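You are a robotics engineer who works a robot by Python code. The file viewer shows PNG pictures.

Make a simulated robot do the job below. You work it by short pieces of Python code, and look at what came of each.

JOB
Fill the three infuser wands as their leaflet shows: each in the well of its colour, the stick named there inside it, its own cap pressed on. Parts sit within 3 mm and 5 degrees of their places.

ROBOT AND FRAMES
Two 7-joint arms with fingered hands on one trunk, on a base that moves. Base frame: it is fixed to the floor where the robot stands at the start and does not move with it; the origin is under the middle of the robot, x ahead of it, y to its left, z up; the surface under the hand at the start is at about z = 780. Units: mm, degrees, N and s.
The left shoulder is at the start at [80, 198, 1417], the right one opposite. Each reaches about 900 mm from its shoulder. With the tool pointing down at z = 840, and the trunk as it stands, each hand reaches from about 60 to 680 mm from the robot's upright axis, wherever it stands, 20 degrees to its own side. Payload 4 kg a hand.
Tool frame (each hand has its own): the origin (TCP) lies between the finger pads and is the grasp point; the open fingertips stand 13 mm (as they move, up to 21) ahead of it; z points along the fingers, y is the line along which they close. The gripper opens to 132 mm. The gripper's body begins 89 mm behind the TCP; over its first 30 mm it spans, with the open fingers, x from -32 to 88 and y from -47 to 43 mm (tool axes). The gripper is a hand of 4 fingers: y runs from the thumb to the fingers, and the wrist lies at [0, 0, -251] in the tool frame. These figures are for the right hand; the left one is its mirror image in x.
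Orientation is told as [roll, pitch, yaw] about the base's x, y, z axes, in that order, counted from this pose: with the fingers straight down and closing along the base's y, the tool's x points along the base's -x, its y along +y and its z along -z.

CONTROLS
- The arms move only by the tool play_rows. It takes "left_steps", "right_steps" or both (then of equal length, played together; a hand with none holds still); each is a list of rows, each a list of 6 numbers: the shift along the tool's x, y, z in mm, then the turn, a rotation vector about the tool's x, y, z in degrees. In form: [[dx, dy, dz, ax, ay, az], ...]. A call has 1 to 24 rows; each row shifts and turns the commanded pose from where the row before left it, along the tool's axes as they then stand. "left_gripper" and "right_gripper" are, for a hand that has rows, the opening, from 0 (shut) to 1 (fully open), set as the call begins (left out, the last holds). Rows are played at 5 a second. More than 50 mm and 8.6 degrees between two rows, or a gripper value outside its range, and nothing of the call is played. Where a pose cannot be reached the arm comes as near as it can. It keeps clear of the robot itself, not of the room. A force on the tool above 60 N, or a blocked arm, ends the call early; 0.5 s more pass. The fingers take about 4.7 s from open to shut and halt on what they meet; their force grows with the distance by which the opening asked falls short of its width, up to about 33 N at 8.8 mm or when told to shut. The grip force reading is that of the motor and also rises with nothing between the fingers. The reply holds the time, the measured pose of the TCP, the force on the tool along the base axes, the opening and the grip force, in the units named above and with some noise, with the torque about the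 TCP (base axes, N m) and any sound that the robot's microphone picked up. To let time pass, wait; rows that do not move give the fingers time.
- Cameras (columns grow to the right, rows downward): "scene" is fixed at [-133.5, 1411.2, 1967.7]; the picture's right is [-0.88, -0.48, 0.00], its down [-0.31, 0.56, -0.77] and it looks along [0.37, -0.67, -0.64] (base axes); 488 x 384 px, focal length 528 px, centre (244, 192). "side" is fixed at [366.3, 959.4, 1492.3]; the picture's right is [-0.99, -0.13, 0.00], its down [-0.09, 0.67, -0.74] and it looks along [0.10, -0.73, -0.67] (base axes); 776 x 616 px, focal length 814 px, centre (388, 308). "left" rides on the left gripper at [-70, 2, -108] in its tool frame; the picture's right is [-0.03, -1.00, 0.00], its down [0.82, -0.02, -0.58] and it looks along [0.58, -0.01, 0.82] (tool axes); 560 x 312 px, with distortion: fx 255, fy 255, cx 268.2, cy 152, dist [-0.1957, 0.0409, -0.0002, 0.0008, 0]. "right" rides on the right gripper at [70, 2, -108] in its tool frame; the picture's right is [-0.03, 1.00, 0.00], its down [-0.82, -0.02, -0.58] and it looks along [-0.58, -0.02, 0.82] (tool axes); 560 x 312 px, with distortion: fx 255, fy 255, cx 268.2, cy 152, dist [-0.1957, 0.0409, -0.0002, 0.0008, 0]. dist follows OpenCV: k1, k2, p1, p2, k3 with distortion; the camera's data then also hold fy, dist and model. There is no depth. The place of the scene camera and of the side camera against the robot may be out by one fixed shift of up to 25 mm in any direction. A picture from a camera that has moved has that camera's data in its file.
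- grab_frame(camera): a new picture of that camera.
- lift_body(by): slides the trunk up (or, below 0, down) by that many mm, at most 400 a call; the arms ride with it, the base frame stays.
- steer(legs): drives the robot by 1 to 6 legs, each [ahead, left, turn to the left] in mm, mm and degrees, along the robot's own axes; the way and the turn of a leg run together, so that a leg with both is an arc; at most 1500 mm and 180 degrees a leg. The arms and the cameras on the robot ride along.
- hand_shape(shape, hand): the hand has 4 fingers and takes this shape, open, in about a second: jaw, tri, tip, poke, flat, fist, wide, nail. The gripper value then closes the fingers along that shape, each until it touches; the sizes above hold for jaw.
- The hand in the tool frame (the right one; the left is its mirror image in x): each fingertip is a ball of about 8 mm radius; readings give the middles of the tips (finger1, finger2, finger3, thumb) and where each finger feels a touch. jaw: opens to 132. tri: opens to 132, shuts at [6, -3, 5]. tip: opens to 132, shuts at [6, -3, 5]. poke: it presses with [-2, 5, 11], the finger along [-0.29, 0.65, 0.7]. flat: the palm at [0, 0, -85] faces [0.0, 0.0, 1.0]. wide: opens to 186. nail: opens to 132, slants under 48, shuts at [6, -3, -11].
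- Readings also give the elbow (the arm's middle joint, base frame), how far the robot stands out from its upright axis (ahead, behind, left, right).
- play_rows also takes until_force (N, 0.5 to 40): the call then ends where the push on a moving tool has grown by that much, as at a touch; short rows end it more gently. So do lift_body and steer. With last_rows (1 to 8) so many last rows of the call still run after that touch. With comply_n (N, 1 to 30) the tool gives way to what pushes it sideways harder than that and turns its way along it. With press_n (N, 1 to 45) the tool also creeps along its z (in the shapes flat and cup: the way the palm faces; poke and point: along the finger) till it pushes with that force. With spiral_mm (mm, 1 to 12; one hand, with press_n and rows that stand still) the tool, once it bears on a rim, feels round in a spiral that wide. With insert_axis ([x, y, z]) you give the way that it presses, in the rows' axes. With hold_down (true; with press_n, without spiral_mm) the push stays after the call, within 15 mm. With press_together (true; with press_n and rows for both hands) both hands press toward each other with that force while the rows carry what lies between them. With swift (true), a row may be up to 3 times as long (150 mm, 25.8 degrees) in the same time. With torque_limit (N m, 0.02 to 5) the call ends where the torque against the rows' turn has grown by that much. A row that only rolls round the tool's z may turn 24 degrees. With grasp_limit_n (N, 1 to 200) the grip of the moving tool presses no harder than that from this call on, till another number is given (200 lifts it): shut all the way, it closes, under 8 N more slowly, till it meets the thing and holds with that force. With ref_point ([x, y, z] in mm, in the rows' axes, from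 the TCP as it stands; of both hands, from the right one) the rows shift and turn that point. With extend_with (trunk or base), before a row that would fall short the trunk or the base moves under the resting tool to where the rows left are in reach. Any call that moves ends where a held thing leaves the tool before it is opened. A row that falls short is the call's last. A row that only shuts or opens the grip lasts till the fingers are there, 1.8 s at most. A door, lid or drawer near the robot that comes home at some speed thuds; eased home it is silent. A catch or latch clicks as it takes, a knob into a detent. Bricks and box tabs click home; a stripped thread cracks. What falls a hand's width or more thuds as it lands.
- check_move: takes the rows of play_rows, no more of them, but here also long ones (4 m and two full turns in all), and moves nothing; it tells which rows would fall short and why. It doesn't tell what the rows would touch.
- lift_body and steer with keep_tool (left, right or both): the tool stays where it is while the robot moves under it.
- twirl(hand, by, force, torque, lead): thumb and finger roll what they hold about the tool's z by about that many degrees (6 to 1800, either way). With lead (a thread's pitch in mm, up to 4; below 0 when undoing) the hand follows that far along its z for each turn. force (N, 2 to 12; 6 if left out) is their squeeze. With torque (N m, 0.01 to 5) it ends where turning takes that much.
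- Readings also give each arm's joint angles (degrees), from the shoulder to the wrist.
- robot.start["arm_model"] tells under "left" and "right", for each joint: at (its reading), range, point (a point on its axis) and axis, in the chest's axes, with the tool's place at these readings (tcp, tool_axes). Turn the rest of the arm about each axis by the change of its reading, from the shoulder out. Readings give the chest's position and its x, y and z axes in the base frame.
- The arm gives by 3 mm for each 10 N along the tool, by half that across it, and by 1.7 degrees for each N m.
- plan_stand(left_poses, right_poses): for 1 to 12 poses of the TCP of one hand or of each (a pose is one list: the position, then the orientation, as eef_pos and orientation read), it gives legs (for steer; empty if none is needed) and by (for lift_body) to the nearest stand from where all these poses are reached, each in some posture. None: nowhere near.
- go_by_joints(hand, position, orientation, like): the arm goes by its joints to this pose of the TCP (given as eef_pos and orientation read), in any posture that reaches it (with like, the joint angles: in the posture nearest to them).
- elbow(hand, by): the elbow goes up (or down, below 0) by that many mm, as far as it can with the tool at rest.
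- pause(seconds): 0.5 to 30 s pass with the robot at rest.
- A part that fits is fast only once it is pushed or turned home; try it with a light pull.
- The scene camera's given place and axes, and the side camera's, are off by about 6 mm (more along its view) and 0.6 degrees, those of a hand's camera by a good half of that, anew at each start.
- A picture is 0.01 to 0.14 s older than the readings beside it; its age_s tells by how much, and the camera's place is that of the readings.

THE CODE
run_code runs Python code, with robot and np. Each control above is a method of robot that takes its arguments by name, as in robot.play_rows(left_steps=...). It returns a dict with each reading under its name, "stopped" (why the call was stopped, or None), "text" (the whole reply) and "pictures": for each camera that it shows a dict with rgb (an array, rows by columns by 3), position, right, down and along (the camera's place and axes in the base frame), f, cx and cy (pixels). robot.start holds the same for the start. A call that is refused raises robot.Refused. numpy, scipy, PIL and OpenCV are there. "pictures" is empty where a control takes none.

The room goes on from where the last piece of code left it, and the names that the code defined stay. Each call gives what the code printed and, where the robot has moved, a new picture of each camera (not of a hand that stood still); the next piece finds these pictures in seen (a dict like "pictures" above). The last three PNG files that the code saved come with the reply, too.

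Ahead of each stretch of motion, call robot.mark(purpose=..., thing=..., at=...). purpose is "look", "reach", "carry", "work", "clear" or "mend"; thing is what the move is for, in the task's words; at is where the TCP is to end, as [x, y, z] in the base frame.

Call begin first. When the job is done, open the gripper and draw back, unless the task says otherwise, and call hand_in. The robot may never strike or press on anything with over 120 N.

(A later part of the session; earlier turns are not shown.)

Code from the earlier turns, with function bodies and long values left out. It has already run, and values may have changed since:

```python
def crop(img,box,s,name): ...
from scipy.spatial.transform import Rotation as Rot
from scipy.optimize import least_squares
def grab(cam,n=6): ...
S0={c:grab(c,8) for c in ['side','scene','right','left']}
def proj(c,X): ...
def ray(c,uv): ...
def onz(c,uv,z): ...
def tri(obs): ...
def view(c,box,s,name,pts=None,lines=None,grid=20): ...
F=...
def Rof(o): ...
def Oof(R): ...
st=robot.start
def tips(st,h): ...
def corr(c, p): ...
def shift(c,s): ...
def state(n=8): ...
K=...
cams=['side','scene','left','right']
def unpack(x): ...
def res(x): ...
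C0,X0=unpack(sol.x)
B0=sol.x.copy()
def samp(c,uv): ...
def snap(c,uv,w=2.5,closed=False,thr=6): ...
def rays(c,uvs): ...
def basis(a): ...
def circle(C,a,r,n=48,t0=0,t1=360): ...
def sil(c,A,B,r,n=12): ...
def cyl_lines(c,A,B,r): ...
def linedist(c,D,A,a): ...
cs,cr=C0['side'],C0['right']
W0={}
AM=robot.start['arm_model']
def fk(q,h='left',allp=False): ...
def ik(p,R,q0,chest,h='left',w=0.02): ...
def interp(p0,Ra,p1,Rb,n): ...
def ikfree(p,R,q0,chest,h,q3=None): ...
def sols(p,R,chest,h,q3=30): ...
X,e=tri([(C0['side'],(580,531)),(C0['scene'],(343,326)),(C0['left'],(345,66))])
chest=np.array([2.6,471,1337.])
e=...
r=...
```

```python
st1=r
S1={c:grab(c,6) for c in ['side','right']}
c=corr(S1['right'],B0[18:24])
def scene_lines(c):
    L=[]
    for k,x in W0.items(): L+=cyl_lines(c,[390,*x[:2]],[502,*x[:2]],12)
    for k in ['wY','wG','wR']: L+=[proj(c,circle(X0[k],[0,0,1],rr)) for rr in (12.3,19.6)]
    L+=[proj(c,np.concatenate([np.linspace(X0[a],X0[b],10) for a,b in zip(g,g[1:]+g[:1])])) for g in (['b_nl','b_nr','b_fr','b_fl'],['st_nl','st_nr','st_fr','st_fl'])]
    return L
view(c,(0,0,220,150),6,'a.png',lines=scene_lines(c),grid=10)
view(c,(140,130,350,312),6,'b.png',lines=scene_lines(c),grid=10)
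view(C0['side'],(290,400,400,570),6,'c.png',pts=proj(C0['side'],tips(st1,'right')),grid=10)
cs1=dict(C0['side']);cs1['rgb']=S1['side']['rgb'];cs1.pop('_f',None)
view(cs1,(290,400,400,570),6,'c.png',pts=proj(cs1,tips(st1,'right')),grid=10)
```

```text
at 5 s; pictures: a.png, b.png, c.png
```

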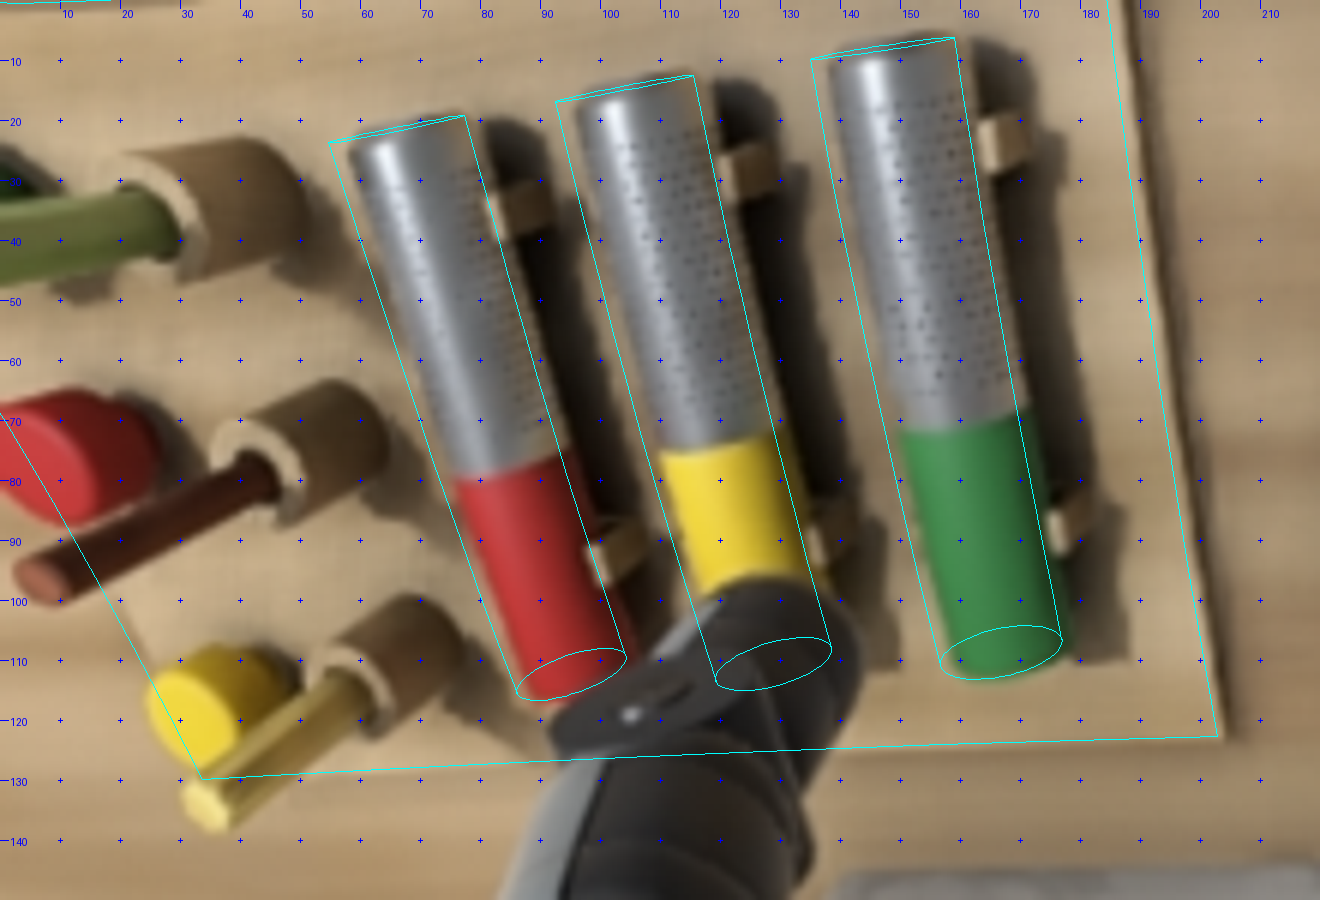

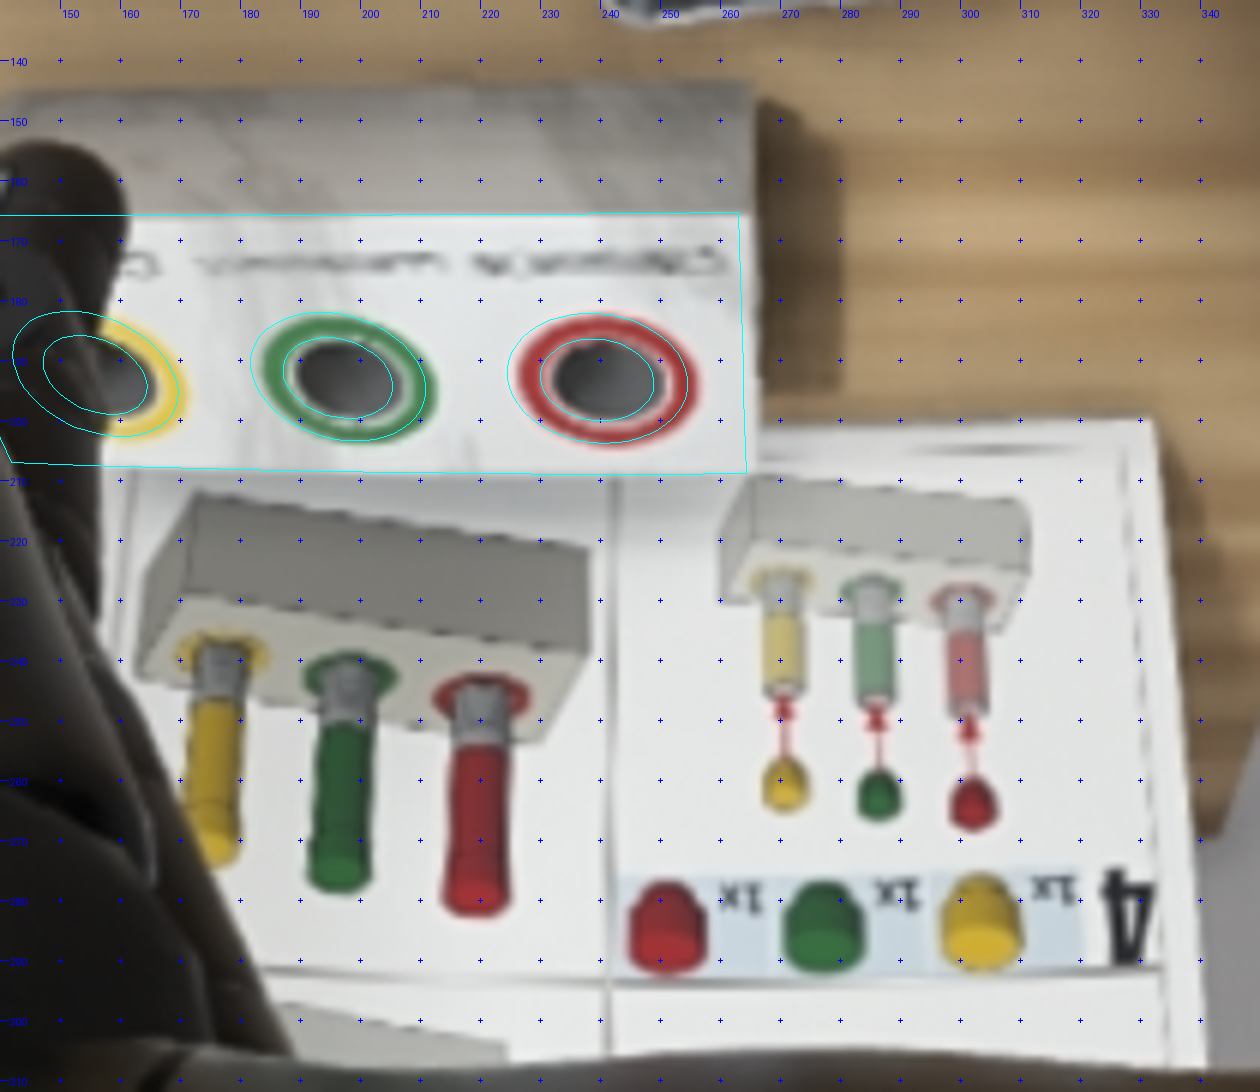

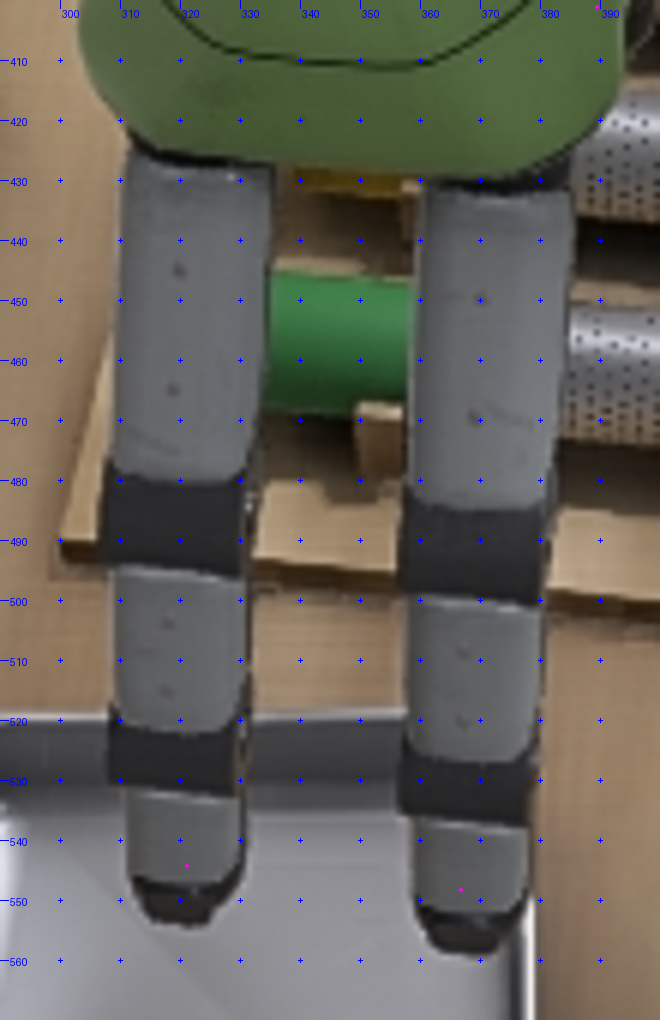

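```python
from scipy.spatial.transform import Slerp
ST={'r':st1}
def meas(r=None):
    r=r or ST['r']; return np.array(r['right_eef_pos']),Rof(r['right_orientation'])
CMD=list(meas())
def plan(way,v=35,w=7.5,start=None,blend=25,ramp=2.0):
    P=[(start or CMD)[0]]+[np.array(p,float) for p,R in way]; Rs=[(start or CMD)[1]]+[R for p,R in way]
    P=np.array(P); sl=Slerp(np.arange(len(P)),Rot.from_matrix(np.array(Rs)))
    Lw=[max(np.linalg.norm(P[i+1]-P[i]),1e-3) for i in range(len(P)-1)]
    at=lambda s:(np.array([np.interp(s,np.arange(len(P)),P[:,k]) for k in range(3)]),sl(s).as_matrix())
    def mix(a,b,t): return a[0]+(b[0]-a[0])*t, a[1]@Rot.from_rotvec(Rot.from_matrix(a[1].T@b[1]).as_rotvec()*t).as_matrix()
    D=[];s0=0
    for i in range(1,len(P)):
        if i==len(P)-1: D+=[at(s) for s in np.linspace(s0,i,30)]
        else:
            b=blend[i-1] if np.ndim(blend) else blend
            sa=i-min(.5,b/Lw[i-1]); sb=i+min(.5,b/Lw[i])
            D+=[at(s) for s in np.linspace(s0,sa,30)]
            A,M,B=at(sa),at(i),at(sb); D+=[mix(mix(A,M,t),mix(M,B,t),t) for t in np.linspace(0,1,15)]; s0=sb
    cst=np.r_[0,np.cumsum([max(np.linalg.norm(b[0]-a[0])/v,np.degrees(Rot.from_matrix(a[1].T@b[1]).magnitude())/w)+1e-9 for a,b in zip(D[:-1],D[1:])])]
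    n=1
    while True:
        k=np.arange(n)+.5; sp=np.minimum(1,np.minimum(k+.3,n-k+.3)/ramp)
        if sp.sum()>=cst[-1]: break
        n+=1
    out=[]
    for c in np.cumsum(sp)/sp.sum()*cst[-1]:
        j=min(np.searchsorted(cst,c),len(cst)-1); out.append(mix(D[j-1],D[j],np.clip((c-cst[j-1])/(cst[j]-cst[j-1]),0,1)))
    return out
def torows(poses,start=None):
    p,R=start or CMD; rows=[]
    for q,Q in poses:
        rows.append([float(x) for x in np.r_[R.T@(q-p),Rot.from_matrix(R.T@Q).as_rotvec(degrees=True)]]); p,R=q,Q
    return rows
SKIP=('left_','trunk','robot x','stands','chest','right_elbow','right_shape')
def brief(r): print(' | '.join(l.replace('right_','') for l in r['text'].split('\n') if not l.startswith(SKIP)),'| stopped:',r['stopped'])
def play(poses,grip=None,**kw):
    for i in range(0,len(poses),24):
        ch=poses[i:i+24]; a=dict(kw)
        if grip is not None and i==0: a['right_gripper']=float(grip/132)
        r=robot.play_rows(right_steps=torows(ch),**a); ST['r']=r
        if r['stopped'] or 'press_n' in kw or 'comply_n' in kw: CMD[:]=meas(r)
        else: CMD[:]=ch[-1]
        brief(r); m=meas(r); print('   meas-aim',m[0]-ch[-1][0],Rot.from_matrix(m[1]@ch[-1][1].T).as_rotvec(degrees=True))
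        if r['stopped']: break
    return r
RP=Rof([0,-5,180])
ps=plan([([468,490,935],Rof([0,-2,90])),([485,428,876],RP)],w=8.4,ramp=1.6); print(len(ps))
ck=robot.check_move(right_steps=torows(ps)); print(ck['text'])
```

```text
23
every row is in reach
right fingertips at the last pose, as now bent (base frame): [[501.0, 354.0, 869.0], [465.0, 354.0, 872.0], [466.0, 502.0, 873.0], [501.0, 502.0, 870.0]]
at 5 s; pictures: scene, side
```

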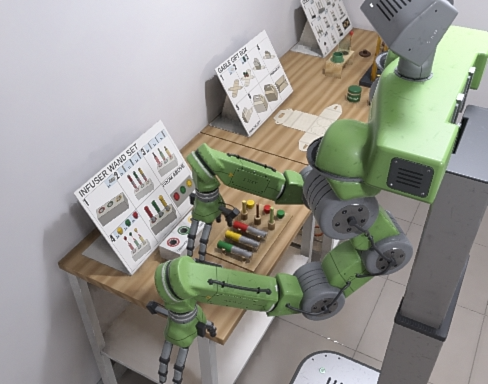

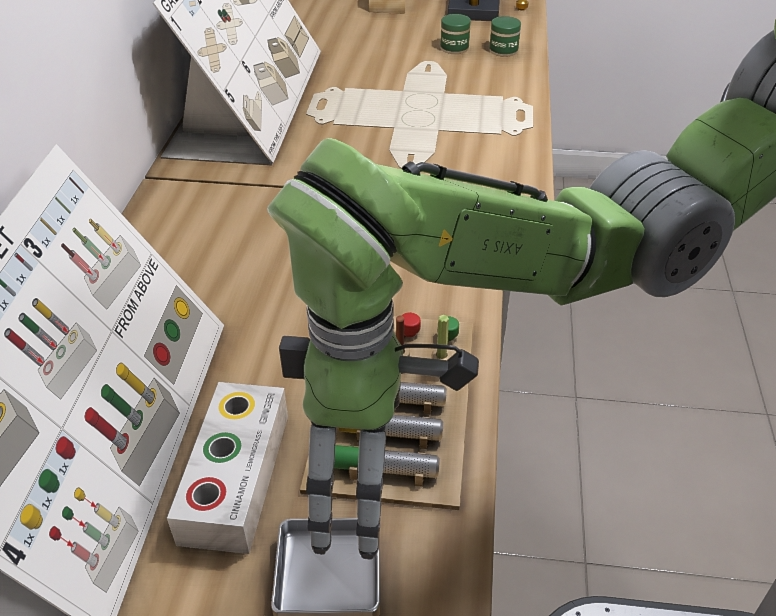

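```python
robot.mark(purpose='reach',thing='green infuser wand',at=[479,428,806])
r=play(ps,grip=34); st2=r
S2={c:grab(c,6) for c in ['side','right']}
c=corr(S2['right'],B0[18:24])
view(c,(0,0,560,312),2.6,'a.png',lines=scene_lines(c)[:12],pts=proj(c,tips(r,'right')))
```

```text
time_s: 11.0 | eef_pos: [484.4, 426.4, 876.5] | orientation: [-0.2, -5.1, 180.0] | wrist_force: [-0.5, -1.0, 0.0] | torque: [-0.02, 0.02, 0.01] | grip_width: 33.9 | finger_force: 0.1 | fingertips: [[17.8, 24.1, 4.5], [-18.1, 24.7, 4.8], [-18.5, -24.2, 4.9], [18.3, -25.8, 5.0]] | joint angles: [-19.2, -6.2, 64.5, 40.6, 134.9, 130.0, -117.0] | right joints allow a turn about the tool's z of: [310.0, -60.0] | stopped: None
   meas-aim [-0.6 -1.6  0.5] [ 0.2   0.1  -0.02]
at 11 s; pictures: scene, right, side, a.png
```

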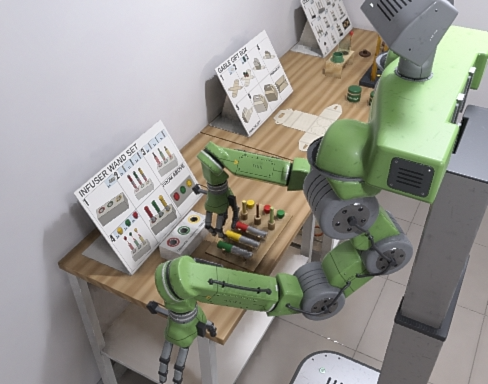

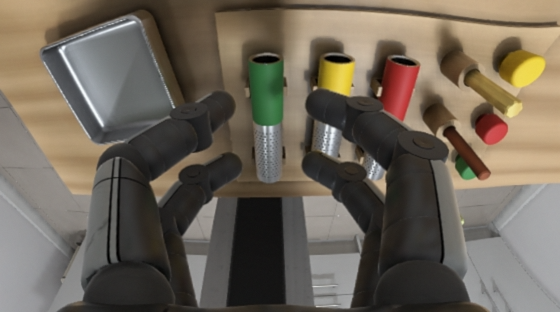

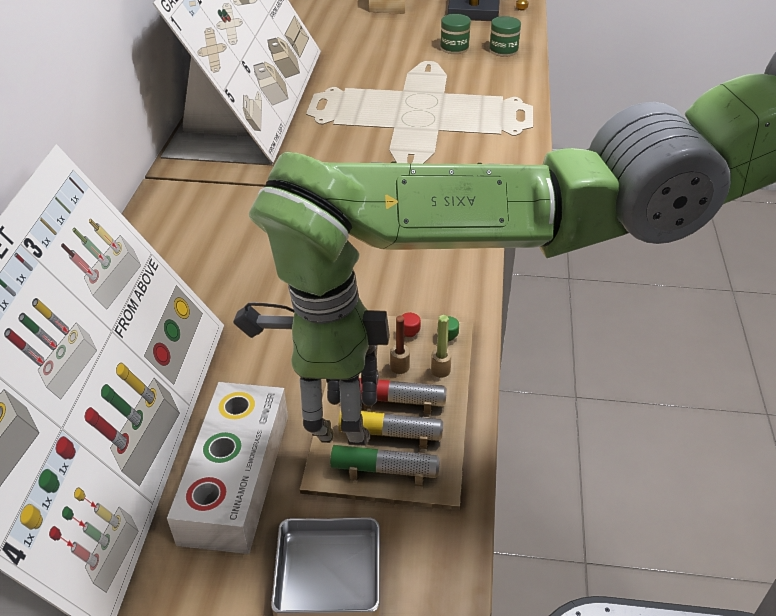

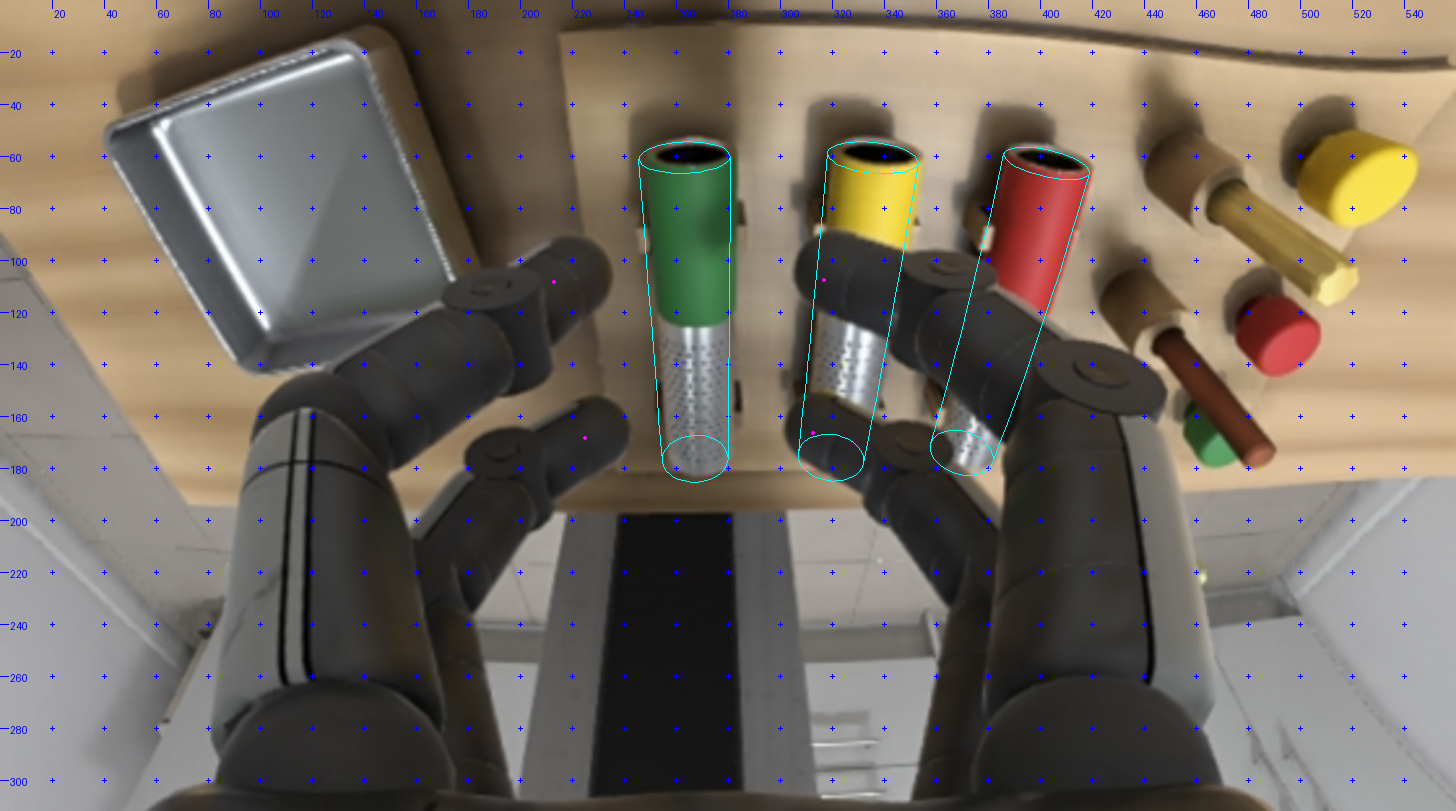

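```python
def toolcam(c,r):
    p,R=meas(r); d=dict(c); d['position']=R.T@(c['position']-p)
    for k in ('right','down','along'): d[k]=R.T@c[k]
    return d
def onx(c,uv,x):
    d=ray(c,uv); return c['position']+d*(x-c['position'][0])/d[0]
tc=toolcam(c,st2); print(tc['position'],toolcam(S2['right'],st2)['position'],toolcam(S1['right'],st1)['position'],toolcam(S0['right'],st)['position'])
for uv,x in [((188.5,111),27),((365,103),27),((424,143),27.5),((193,173.5),-9),((351,169),-9),((170,113),26.5),((382.5,106),26.5),((448,152),27)]: print(uv,onx(tc,uv,x))
view(c,(200,0,430,200),6,'a.png',grid=10)
view(c,(400,0,560,200),6,'b.png',grid=10)
```

```text
[  69.85    2.33 -105.92] [  69.7     1.93 -106.63] [  69.99    0.45 -109.38] [  69.9    -0.03 -108.7 ]
(188.5, 111) [ 27.   -30.74 -15.38]
(365, 103) [ 27.    41.26 -10.54]
(424, 143) [ 27.5   51.44 -41.92]
(193, 173.5) [ -9.   -36.93 -10.9 ]
(351, 169) [-9.   41.32 -9.33]
(170, 113) [ 26.5  -38.7  -15.45]
(382.5, 106) [ 26.5   48.5  -12.22]
(448, 152) [ 27.    58.15 -46.47]
at 11 s; pictures: a.png, b.png
```

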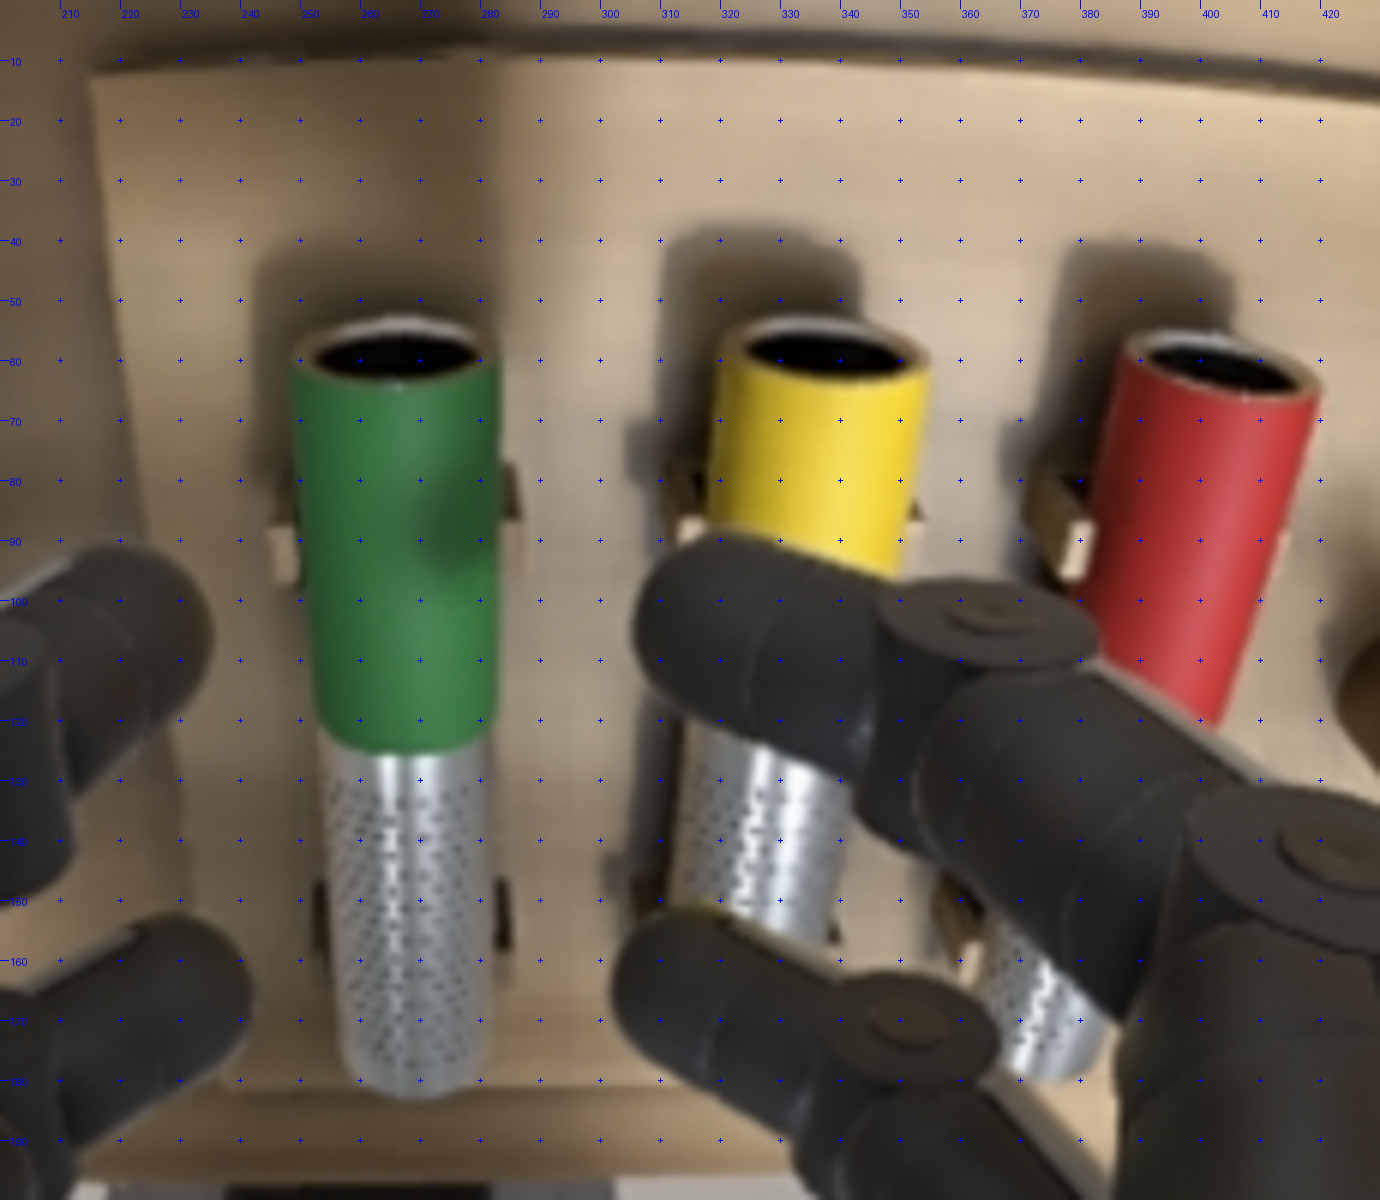

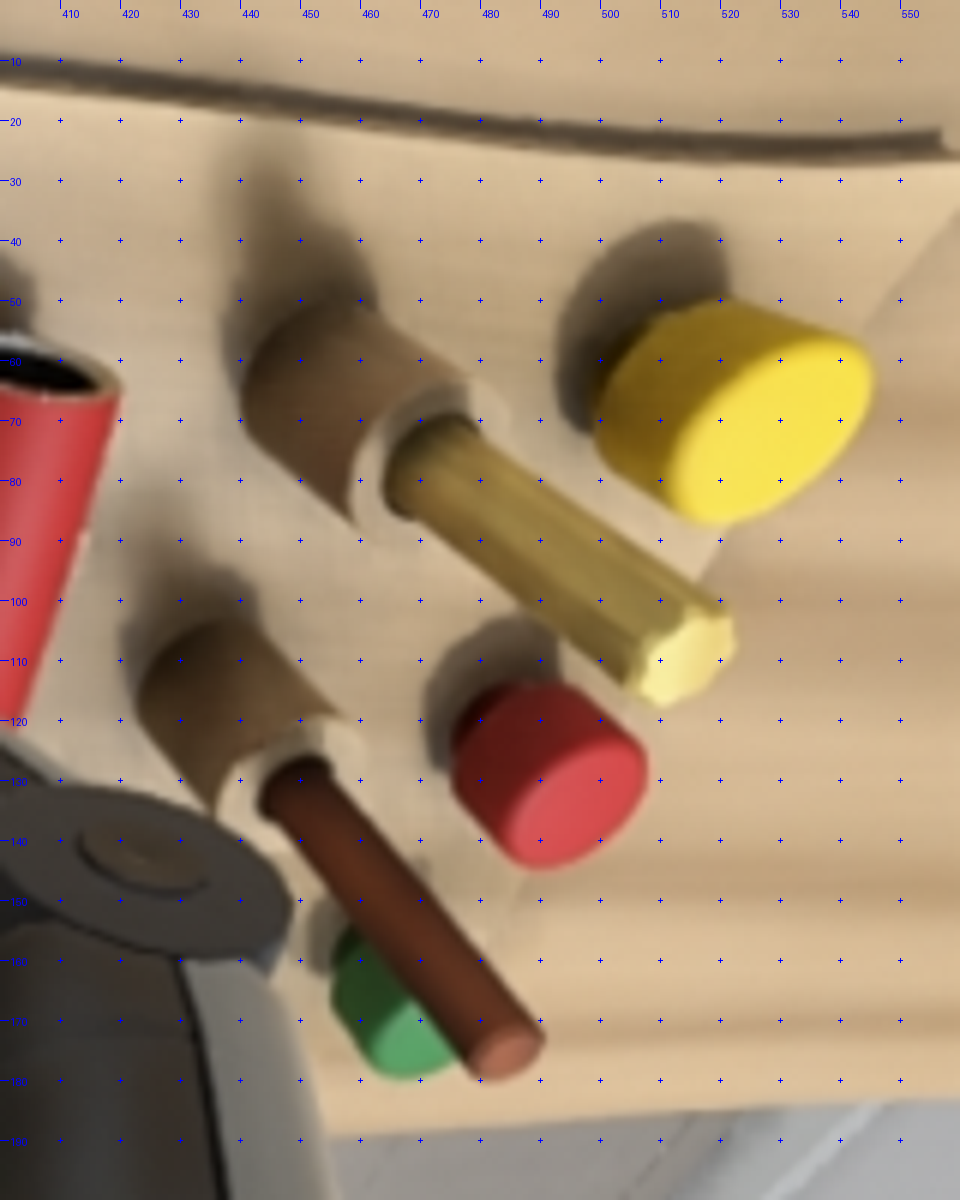

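```python
V={'right':S0['right'],'r1':S1['right'],'r2':S2['right']}
def add(v,**kw):
    for k,uv in kw.items(): F.setdefault(k,{})[v]=uv
add('r1',b_nl=(204.2,122.6),stY=(34.2,134),stR=(6.7,96.5),capY=(31.7,119.8),st_nr=(264.8,165.5),st_nrb=(265.3,143.8),wG=(198.4,193.2),wR=(241.3,193.5))
add('r2',b_nl=(214.8,12.7),b_nr=(237.5,181.5),b_fr=(453,189),capY=(528.3,72.3),capR=(495.6,134.1),capG=(470.5,171.3),stY=(514.2,109.5),stR=(484.2,174.5),mG=(266.1,58.4),mY=(337.2,58.2),mR=(403.5,60.9))
add('side',mG=(332.4,455.8),mY=(340.2,419.8),mR=(347.3,387.2))
add('r1',mG=(168.3,108.6),mR=(96.9,112.6))
add('right',mG=(488.5,87),mY=(464.7,85.7),mR=(438.3,83.8))
def ringc(c,Xc,rs=(12.3,19.6),w=1.3):
    out=[]
    for r0 in rs:
        cen=np.array(Xc,float)
        for it in range(2):
            p=snap(c,proj(c,circle(cen,[0,0,1],r0))[:-1],w,True)
            Q=np.array([onz(c,u,Xc[2]) for u in p])[:,:2]
            s=least_squares(lambda x:np.linalg.norm(Q-x[:2],axis=1)-x[2],np.r_[cen[:2],r0],loss='soft_l1',f_scale=.2).x; cen[:2]=s[:2]
        out.append(np.r_[s[:2],Xc[2],s[2]])
    return np.array(out)
c1=corr(V['r1'],B0[18:24])
for k in ('wG','wR'):
    o=ringc(c1,onz(c1,F[k]['r1'],831)); print(o); F[k]['r1']=proj(c1,o[:,:3].mean(0))[0]; print(F[k]['r1'])
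for k in ('wY','wG','wR'):
    o=ringc(cs,X0[k]); F[k]['side']=proj(cs,o[:,:3].mean(0))[0]
K2=[k for k in K if k[0] in('side','scene')]
T1=tips(st1,'right'); K2+=[('side',T1[0],(367.8,549.3),1),('side',T1[1],(320.5,544.7),1)]
K2=[(a,b,c_,1.5) for a,b,c_,d in K2]
def bundle(vn=0.5,va=0.08,show=True):
    names=[k for k in F if len(F[k])>1]; vs=list(V); n0=27+6*len(vs)
    def unpack(x):
        C={c:corr(S0[c],x[6*i:6*i+6]) for i,c in enumerate(cams[:3])}
        for c in cams[:2]: C[c]=shift(C[c],x[24:27])
        for i,v in enumerate(vs): C[v]=corr(V[v],x[18:24]+x[27+6*i:33+6*i])
        return C,dict(zip(names,x[n0:].reshape(-1,3)))
    byc={}
    for i,k in enumerate(names):
        for c,uv in F[k].items(): byc.setdefault(c,[]).append((i,*uv,0.25 if k[0]=='w' else 0.6))
    byc={c:np.array(v) for c,v in byc.items()}
    def res(x):
        C,X=unpack(x); XX=x[n0:].reshape(-1,3)
        r=[x[0:6]/[4,4,9,.4,.4,.4],x[6:12]/[4,4,9,.4,.4,.4],x[12:18]/[2.5,2.5,4,.25,.25,.25],x[18:24]/[2.5,2.5,4,.25,.25,.25],x[24:27]/14,(x[27:n0].reshape(-1,6)/[vn,vn,vn,va,va,va]).ravel()]
        for c,o in byc.items(): r.append(((proj(C[c],XX[o[:,0].astype(int)])-o[:,1:3])/o[:,3:]).ravel())
        for c,P_,uv,s in K2: r.append((proj(C[c],P_)[0]-uv)/s)
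        for g in [['b_nl','b_nr','b_fl','b_fr'],['capY','capR','capG'],['wY','wG','wR','st_nr','st_nl','st_fl','st_fr'],['mG','mY','mR']]:
            z=np.array([X[k][2] for k in g]); r.append((z-z.mean())/0.15)
        r.append((X['st_nr']-X['st_nrb'])[:2]/0.2)
        return np.concatenate(r)
    Ci=dict(C0); Ci.update({v:corr(V[v],B0[18:24]) for v in vs})
    x0=np.r_[B0[:27],np.zeros(6*len(vs)),np.concatenate([tri([(Ci[c],uv) for c,uv in F[k].items()])[0] for k in names])]
    sol=least_squares(res,x0,loss='soft_l1'); C,X=unpack(sol.x)
    sd=np.sqrt(np.diag(np.linalg.inv(sol.jac.T@sol.jac)))
    print('cost',sol.cost,'mount',sol.x[18:24],sd[18:24]); print(sol.x[27:n0].reshape(-1,6))
    if show:
        for k,s in zip(names,sd[n0:].reshape(-1,3)): print(k,X[k],s,np.concatenate([proj(C[c],X[k])[0]-uv for c,uv in F[k].items()]).round(1))
    return C,X,sol.x
C1,X1,B1=bundle()
_=bundle(0.05,0.01,False); print(_[1]['mG'],_[1]['wG'])
_=bundle(1.0,0.15,False); print(_[1]['mG'],_[1]['wG'])
tc=toolcam(C1['r2'],st2); print(tc['position'])
# fingertip balls from their outlines
def ballfit(c,uv,rp,a0,a1):
    t=np.radians(np.linspace(a0,a1,25)); cen=np.array(uv,float)
    for it in range(2):
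        p=snap(c,cen+rp*np.stack([np.cos(t),np.sin(t)],1),2.5)
        s=least_squares(lambda x:np.linalg.norm(p-x[:2],axis=1)-x[2],np.r_[cen,rp],loss='soft_l1',f_scale=.3).x; cen,rp=s[:2],s[2]
    return s
for uv,rp,a0,a1,x in [((220,106),15,-100,45,18),((321,104),15.5,120,260,18),((229,165),13,-100,50,-18),((315,164),13,130,270,-18)]:
    s=ballfit(tc,uv,rp,a0,a1); print(s,onx(tc,s[:2],x),onz(tc,s[:2],4.8))
```

```text
[[613.51 453.9  831.    11.58]
 [614.04 453.84 831.    19.57]]
[198.12 193.65]
[[613.31 511.68 831.    11.75]
 [613.81 511.57 831.    19.53]]
[241.36 193.8 ]
cost 69.04894483864094 mount [-1.55  0.35 -0.28  0.21  0.07 -0.19] [0.64 1.13 0.94 0.19 0.11 0.11]
[[ 0.02  0.05 -0.05 -0.01 -0.01  0.03]
 [-0.11 -0.18  0.05  0.03 -0.02  0.02]
 [ 0.04  0.14 -0.01 -0.    0.04 -0.09]]
b_nl [531.73 464.51 788.83] [0.59 0.59 1.36] [ 0.2 -0.1 -1.  -0.5 -0.2 -0.5 -0.   0.2 -0.3  0. ]
b_nr [362.87 463.79 788.82] [0.76 0.69 1.36] [ 0.1  0.   0.  -0.1  0.1 -0.3 -0.1  0.3]
b_fl [532.39 185.47 788.81] [0.89 1.12 1.36] [ 0.1 -0.5  0.4  0.1]
b_fr [362.42 187.16 788.86] [1.14 2.34 1.36] [  0.5   1.1   0.1  -0.   -0.3   0.2  15.2 -13.2]
capY [504.3  217.48 811.45] [0.63 0.84 1.21] [-0.2 -0.4 -0.4 -0.  -0.1  0.1 -0.1  0.1 -0.5  0. ]
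capR [442.17 212.68 811.43] [0.72 0.85 1.22] [-0.2 -0.1  0.3 -0.6  0.2 -0.1]
capG [393.6  214.37 811.43] [0.76 1.08 1.22] [ 0.1  0.3  0.6 -0.6 -0.1 -0.2  1.7 -0.4]
stY [498.06 274.73 862.18] [0.6  0.85 1.25] [-0.4 -0.2  0.   0.1 -0.4  1.  -0.2 -0.1 -0.4  0.2]
stR [448.34 274.25 869.18] [0.53 0.72 1.17] [-0.2  0.1 -0.2 -0.1  0.   0.  -0.   0.2]
stG [398.08 274.15 876.04] [0.63 0.84 1.19] [ 0.3 -0.1 -0.   0.2 -0.1  0.3]
wY [613.95 394.12 831.59] [0.7  0.75 1.44] [-0.   0.   0.1  0. ]
wG [613.85 451.91 831.6 ] [0.68 0.6  1.42] [-0.   0.1 -0.   0.   0.   0.2 -0.1 -0.1]
wR [613.84 509.68 831.59] [0.71 0.58 1.43] [-0.   0.  -0.  -0.   0.  -0.  -0.1 -0. ]
st_nr [567.79 541.5  831.57] [0.73 0.64 1.43] [-0.2 -0.1  0.1  0.3  0.5 -0.2  0.2  0.3]
st_nl [643.77 541.25 831.58] [1.01 0.89 1.44] [ 0.1  0.1 -0.3 -0.5]
st_fl [644.21 362.7  831.59] [1.   1.12 1.44] [-0.1 -0.   0.2  0.2]
st_fr [568.04 362.66 831.59] [0.86 1.12 1.44] [-0.  -0.1  0.1  0.3]
st_nrb [567.8  541.53 783.76] [0.73 0.65 1.8 ] [ 0.3 -0.2  0.2 -0.2 -0.5  0.1  0.2  0. ]
mG [502.54 429.1  805.93] [0.55 0.55 1.28] [-0.1  0.1  0.  -0.1  0.2  0.1 -0.3  0.1]
mY [502.81 379.83 805.95] [0.57 0.62 1.28] [ 0.1  0.  -0.1  0.4 -0.1 -0.2]
mR [502.89 330.06 805.92] [0.56 0.7  1.28] [ 0.2  0.1  0.  -0.1  0.3  0.   0.4  0. ]
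cost 70.18727541992169 mount [-1.58  0.03 -0.46  0.16  0.06 -0.13] [0.51 0.94 0.83 0.17 0.09 0.04]
[[ 0.  0. -0. -0. -0.  0.]
 [-0. -0.  0.  0. -0.  0.]
 [ 0.  0.  0. -0.  0. -0.]]
[502.8  429.12 805.86] [614.06 451.96 831.75]
cost 67.76566154224099 mount [-1.45  0.58 -0.08  0.25  0.06 -0.22] [0.88 1.34 1.15 0.21 0.14 0.15]
[[-0.02  0.02 -0.2   0.01 -0.01  0.03]
 [-0.28 -0.38  0.15  0.06 -0.05  0.04]
 [ 0.09  0.48  0.05 -0.    0.08 -0.2 ]]
[502.14 429.01 805.99] [613.5  451.73 831.39]
[  69.5     0.41 -107.15]
[220.27 106.32  15.3 ] [ 18.   -24.19   5.46] [ 18.3  -24.05   4.8 ]
[320.26 104.34  14.88] [18.   24.3   5.82] [18.47 24.09  4.8 ]
[228.45 165.89  13.57] [-18.   -23.91   4.61] [-18.15 -23.95   4.8 ]
[315.59 164.54  13.94] [-18.    24.85   4.7 ] [-18.08  24.87   4.8 ]
at 11 s; pictures: none, as the robot has not moved
```

```python
del F['b_fr']['r2']
C1,X1,B1=bundle(0.3,0.05,False)
for k in ['b_nl','mG','mY','mR','wG','wY','wR']: print(k,X1[k])
print(st2['pictures'].keys())
for c_,r_ in [(st2['pictures'].get('right'),st2),(robot.start['pictures']['right'],st),(seen.get('right'),st2),(grab('right',1),st2)]:
    if c_ is not None:
        t=toolcam(c_,r_); print(c_['position'],t['position'],t['right']*57.3,t['along']*57.3)
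print(robot.check_move(right_steps=[[0,0,0,0,0,0]])['text'])
```

```text
cost 20.628045419767645 mount [-1.4   0.18 -0.25  0.21  0.03 -0.14] [0.55 1.03 0.87 0.18 0.1  0.08]
[[ 0.02  0.02 -0.03 -0.    0.    0.01]
 [-0.06 -0.06  0.03  0.01 -0.01  0.  ]
 [ 0.02  0.05  0.   -0.    0.01 -0.02]]
b_nl [531.95 464.36 788.21]
mG [502.68 429.03 805.77]
mY [502.89 379.75 805.79]
mR [502.89 329.98 805.77]
wG [614.01 451.87 831.41]
wY [614.13 394.03 831.4 ]
wR [614.01 509.67 831.4 ]
dict_keys([])
[ 383.3   75.4 1148.9] [  69.9    -0.03 -108.7 ] [-1.38 57.29  0.15] [-33.03  -0.92  46.81]
[563.3 424.1 976.5] [  69.7     1.93 -106.63] [-1.43 57.28  0.08] [-33.07  -0.89  46.79]
[563.3 424.1 976.5] [  69.7     1.93 -106.63] [-1.43 57.28  0.08] [-33.07  -0.89  46.79]
every row is in reach
right fingertips at the last pose, as now bent (base frame): [[501.0, 404.0, 869.0], [465.0, 404.0, 872.0], [465.0, 452.0, 873.0], [501.0, 453.0, 869.0]]
at 11 s; pictures: scene, side
```

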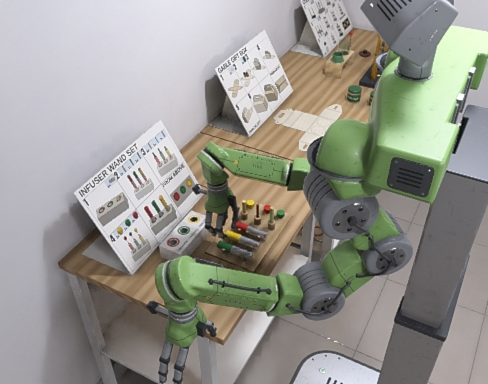

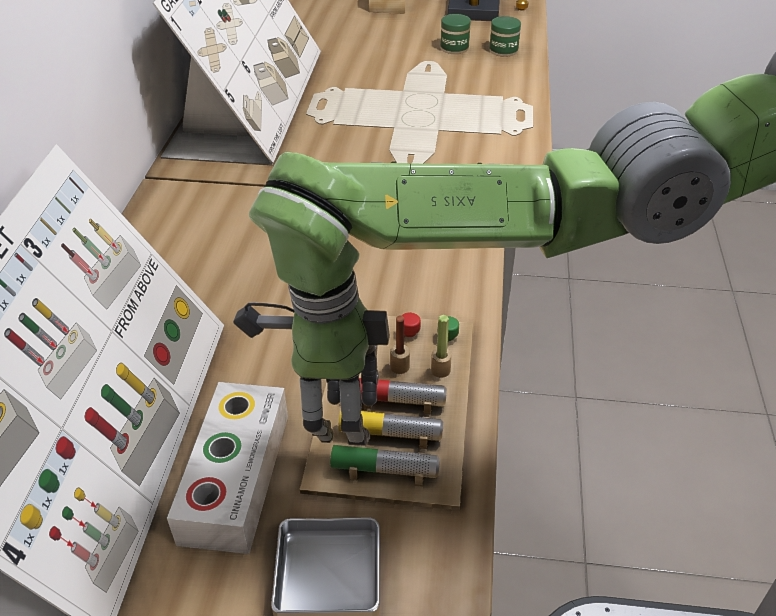

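```python
MOUNT=B1[18:24].copy()
def fixside(p):
    d={k:v for k,v in C1['side'].items() if k!='_f'}; d['rgb']=p['rgb']; return d
def fixhand(p):
    d=corr(p,MOUNT); d.pop('_f',None); return d
def camA(c): return np.stack([c['right'],c['down'],c['along']],1)
As=[camA(toolcam(fixhand(V[v]),s)) for v,s in [('right',st),('r1',st1),('r2',st2)]]
ACT=Rot.from_matrix(np.array(As)).mean().as_matrix()
Ps=np.array([toolcam(fixhand(V[v]),s)['position'] for v,s in [('right',st),('r1',st1),('r2',st2)]]); print(Ps,Ps.mean(0))
tc=fixhand(V['r2']); tc['right'],tc['down'],tc['along']=ACT.T
uvb=np.array([(320.26,104.34),(315.59,164.54),(228.45,165.89),(220.27,106.32)])
def f(x):
    tc['position']=x; return (proj(tc,st2['right_fingertips'])-uvb).ravel()
s=least_squares(f,Ps.mean(0)); print(s.x,s.fun); PCT=0.7*s.x+0.3*Ps.mean(0)
def toolpose(c):
    R=camA(c)@ACT.T; return c['position']-R@PCT,R
def intool(c):
    d=dict(c); d['position']=PCT; d['right'],d['down'],d['along']=ACT.T; return d
LOG=[]
def look(n=4):
    global H,SD,HRAW
    HRAW=grab('right',n); H=fixhand(HRAW); SD=fixside(grab('side',n))
    p,R=toolpose(H); print('tool',p,Oof(R),'vs aim',p-CMD[0],Rot.from_matrix(R@CMD[1].T).as_rotvec(degrees=True),'vs read',p-meas()[0])
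    LOG.append((HRAW,SD,ST['r'])); CMD[:]=p,R
look()
print('post',onz(H,(247.5,92.5),805),onz(H,(379.5,91.5),805))
def Rx(a): return Rot.from_euler('x',a,degrees=True).as_matrix()
def Rz(a): return Rot.from_euler('z',a,degrees=True).as_matrix()
RG=Rx(-10)@RP; print(RG[:,2])
GP=np.array([0,-0.3,4.8])
pg=np.array([477.8,429.0,805.8])-RG@GP
ps=plan([(pg+[1,1.5,30],RG),(pg,RG)],v=14,w=4,blend=15); print(len(ps),pg)
robot.mark(purpose='reach',thing='green infuser wand',at=pg.round(1).tolist())
r=play(ps,grip=31,until_force=8); look()
view(H,(150,0,400,260),4,'a.png',pts=proj(intool(H),r['right_fingertips']))
```

```text
[[  69.93   -1.43 -109.01]
 [  70.02   -0.95 -109.69]
 [  69.73    0.53 -106.94]] [  69.89   -0.62 -108.55]
[  70.21   -0.09 -108.87] [ 0.35  1.23  0.23 -0.96  1.26 -0.39 -1.66 -0.09]
tool [483.85 425.7  874.7 ] [ -0.24  -5.1  180.  ] vs aim [-1.15 -2.3  -1.3 ] [ 0.24  0.1  -0.03] vs read [-0.55 -0.7  -1.8 ]
post [476.68 443.56 805.  ] [477.26 343.02 805.  ]
[-0.09 -0.17 -0.98]
7 [478.22 429.53 810.56]
time_s: 14.1 | eef_pos: [478.6, 430.9, 811.9] | orientation: [10.3, -4.6, 178.9] | wrist_force: [0.2, 0.7, -1.0] | torque: [0.01, 0.01, 0.01] | grip_width: 30.1 | finger_force: 0.1 | fingertips: [[17.8, 22.6, 5.5], [-19.1, 23.2, 6.0], [-18.5, -22.9, 6.1], [18.2, -22.8, 5.5]] | joint angles: [-25.2, 0.9, 51.9, 36.4, 131.4, 121.0, -105.6] | right joints allow a turn about the tool's z of: [290.0, -70.0] | stopped: None
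   meas-aim [0.38 1.37 1.34] [-0.27 -0.32 -0.21]
tool [478.2  429.06 811.8 ] [ 10.27  -4.65 179.08] vs aim [-0.02 -0.47  1.24] [-0.24 -0.27 -0.03] vs read [-0.4  -1.84 -0.1 ]
at 14 s; pictures: scene, right, side, a.png
```

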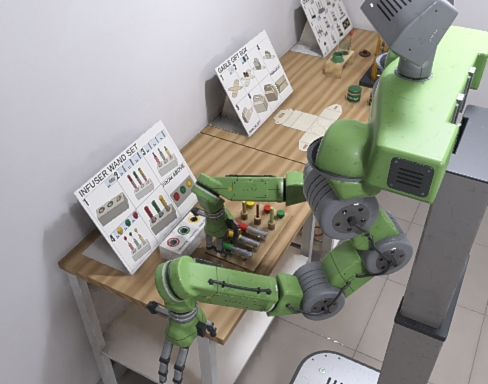

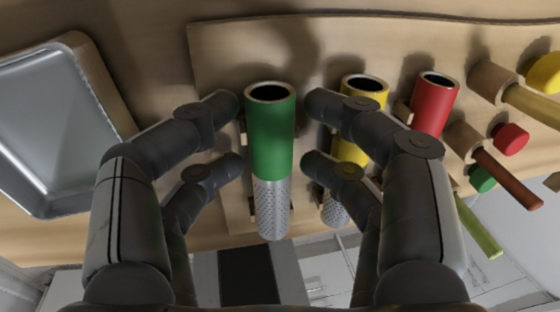

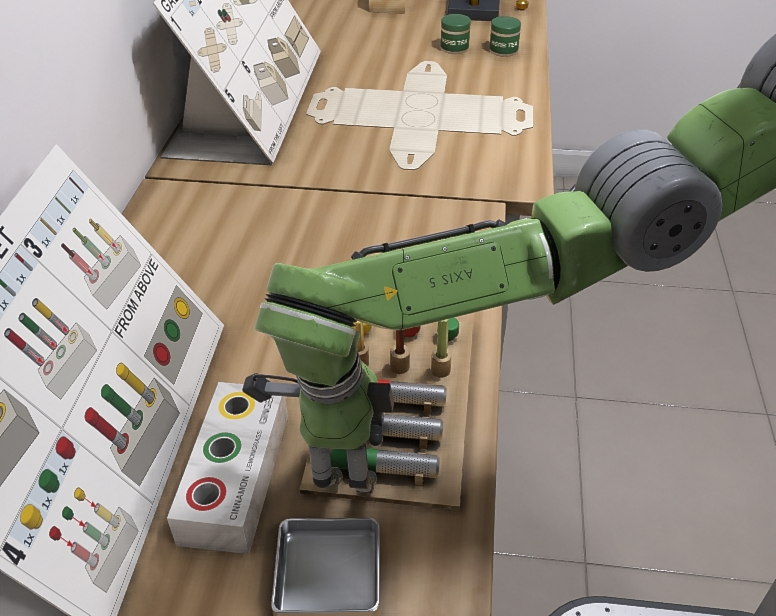

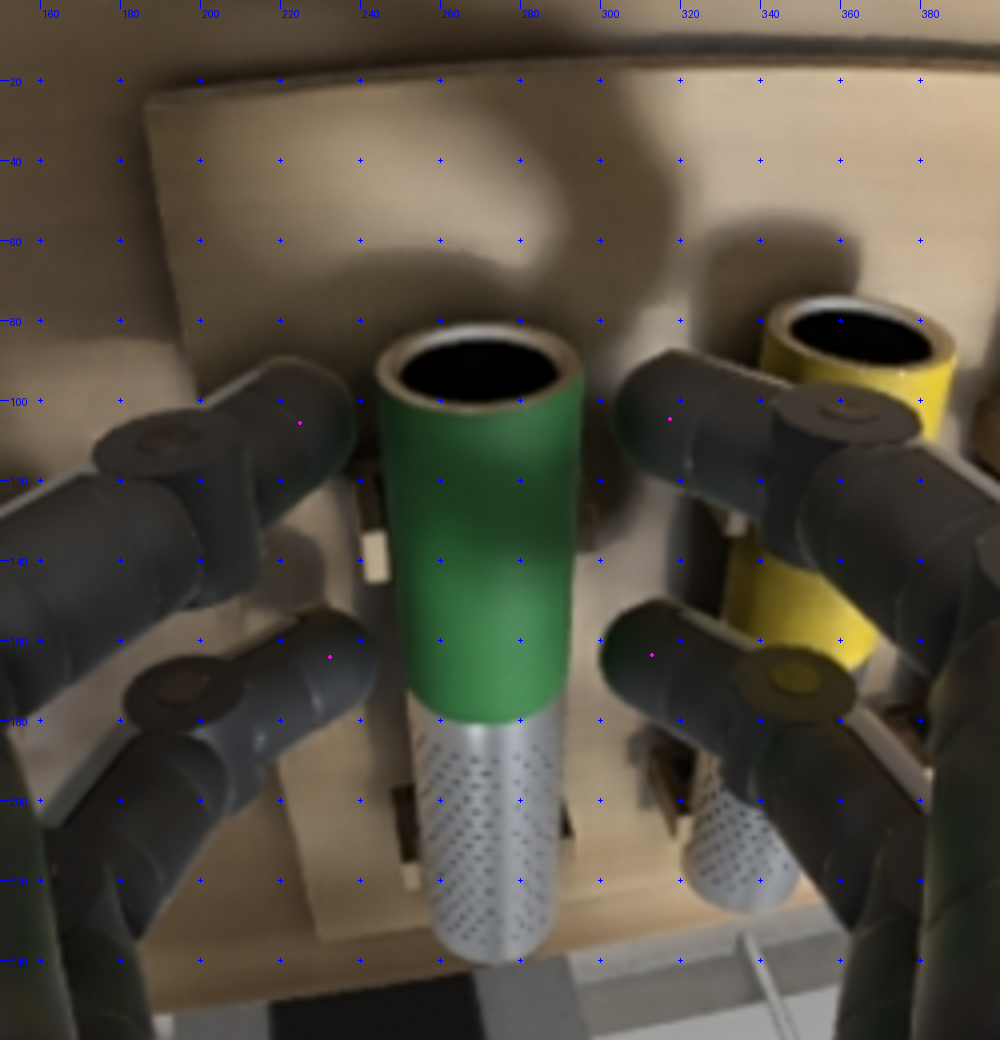

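```python
V['r3']=HRAW; add('r3',b_nl=(186.3,26.8),b_nr=(230.2,234.6),mG=(270,91.6),mY=(365.2,84.2))
print(proj(H,[X1['b_nl'],X1['b_nr'],X1['mG'],X1['mY']]))
r=play([tuple(CMD)]*2,grip=0,grasp_limit_n=18); look()
view(H,(150,0,400,260),4,'a.png',pts=proj(intool(H),r['right_fingertips']))
```

```text
[[184.91  28.69]
 [229.8  235.88]
 [269.01  92.92]
 [364.4   84.41]]
time_s: 15.4 | eef_pos: [478.4, 431.1, 812.0] | orientation: [10.3, -4.6, 178.9] | wrist_force: [-0.2, -0.4, 0.5] | mean force: [-0.05, 0.29, 0.21] | torque: [0.05, 0.06, -0.07] | grip_width: 18.4 | finger_force: 17.4 | fingertips: [[18.1, 15.9, 4.8], [-17.7, 15.6, 6.2], [-18.7, -16.2, 4.6], [18.2, -17.9, 5.3]] | touch: [[18.1, 11.6, 5.1], [-18.2, 10.8, 5.4], [-17.9, -12.1, 5.9], [18.7, -12.5, 4.6]] | joint angles: [-25.2, 0.9, 52.0, 36.4, 131.5, 121.0, -105.6] | right joints allow a turn about the tool's z of: [290.0, -70.0] | stopped: None
   meas-aim [0.2  2.04 0.2 ] [-0.03 -0.05 -0.17]
tool [478.05 429.21 811.92] [ 10.24  -4.67 179.01] vs aim [-0.15  0.15  0.11] [ 0.04  0.02 -0.06] vs read [-0.35 -1.89 -0.08]
at 15 s; pictures: scene, right, side, a.png
```

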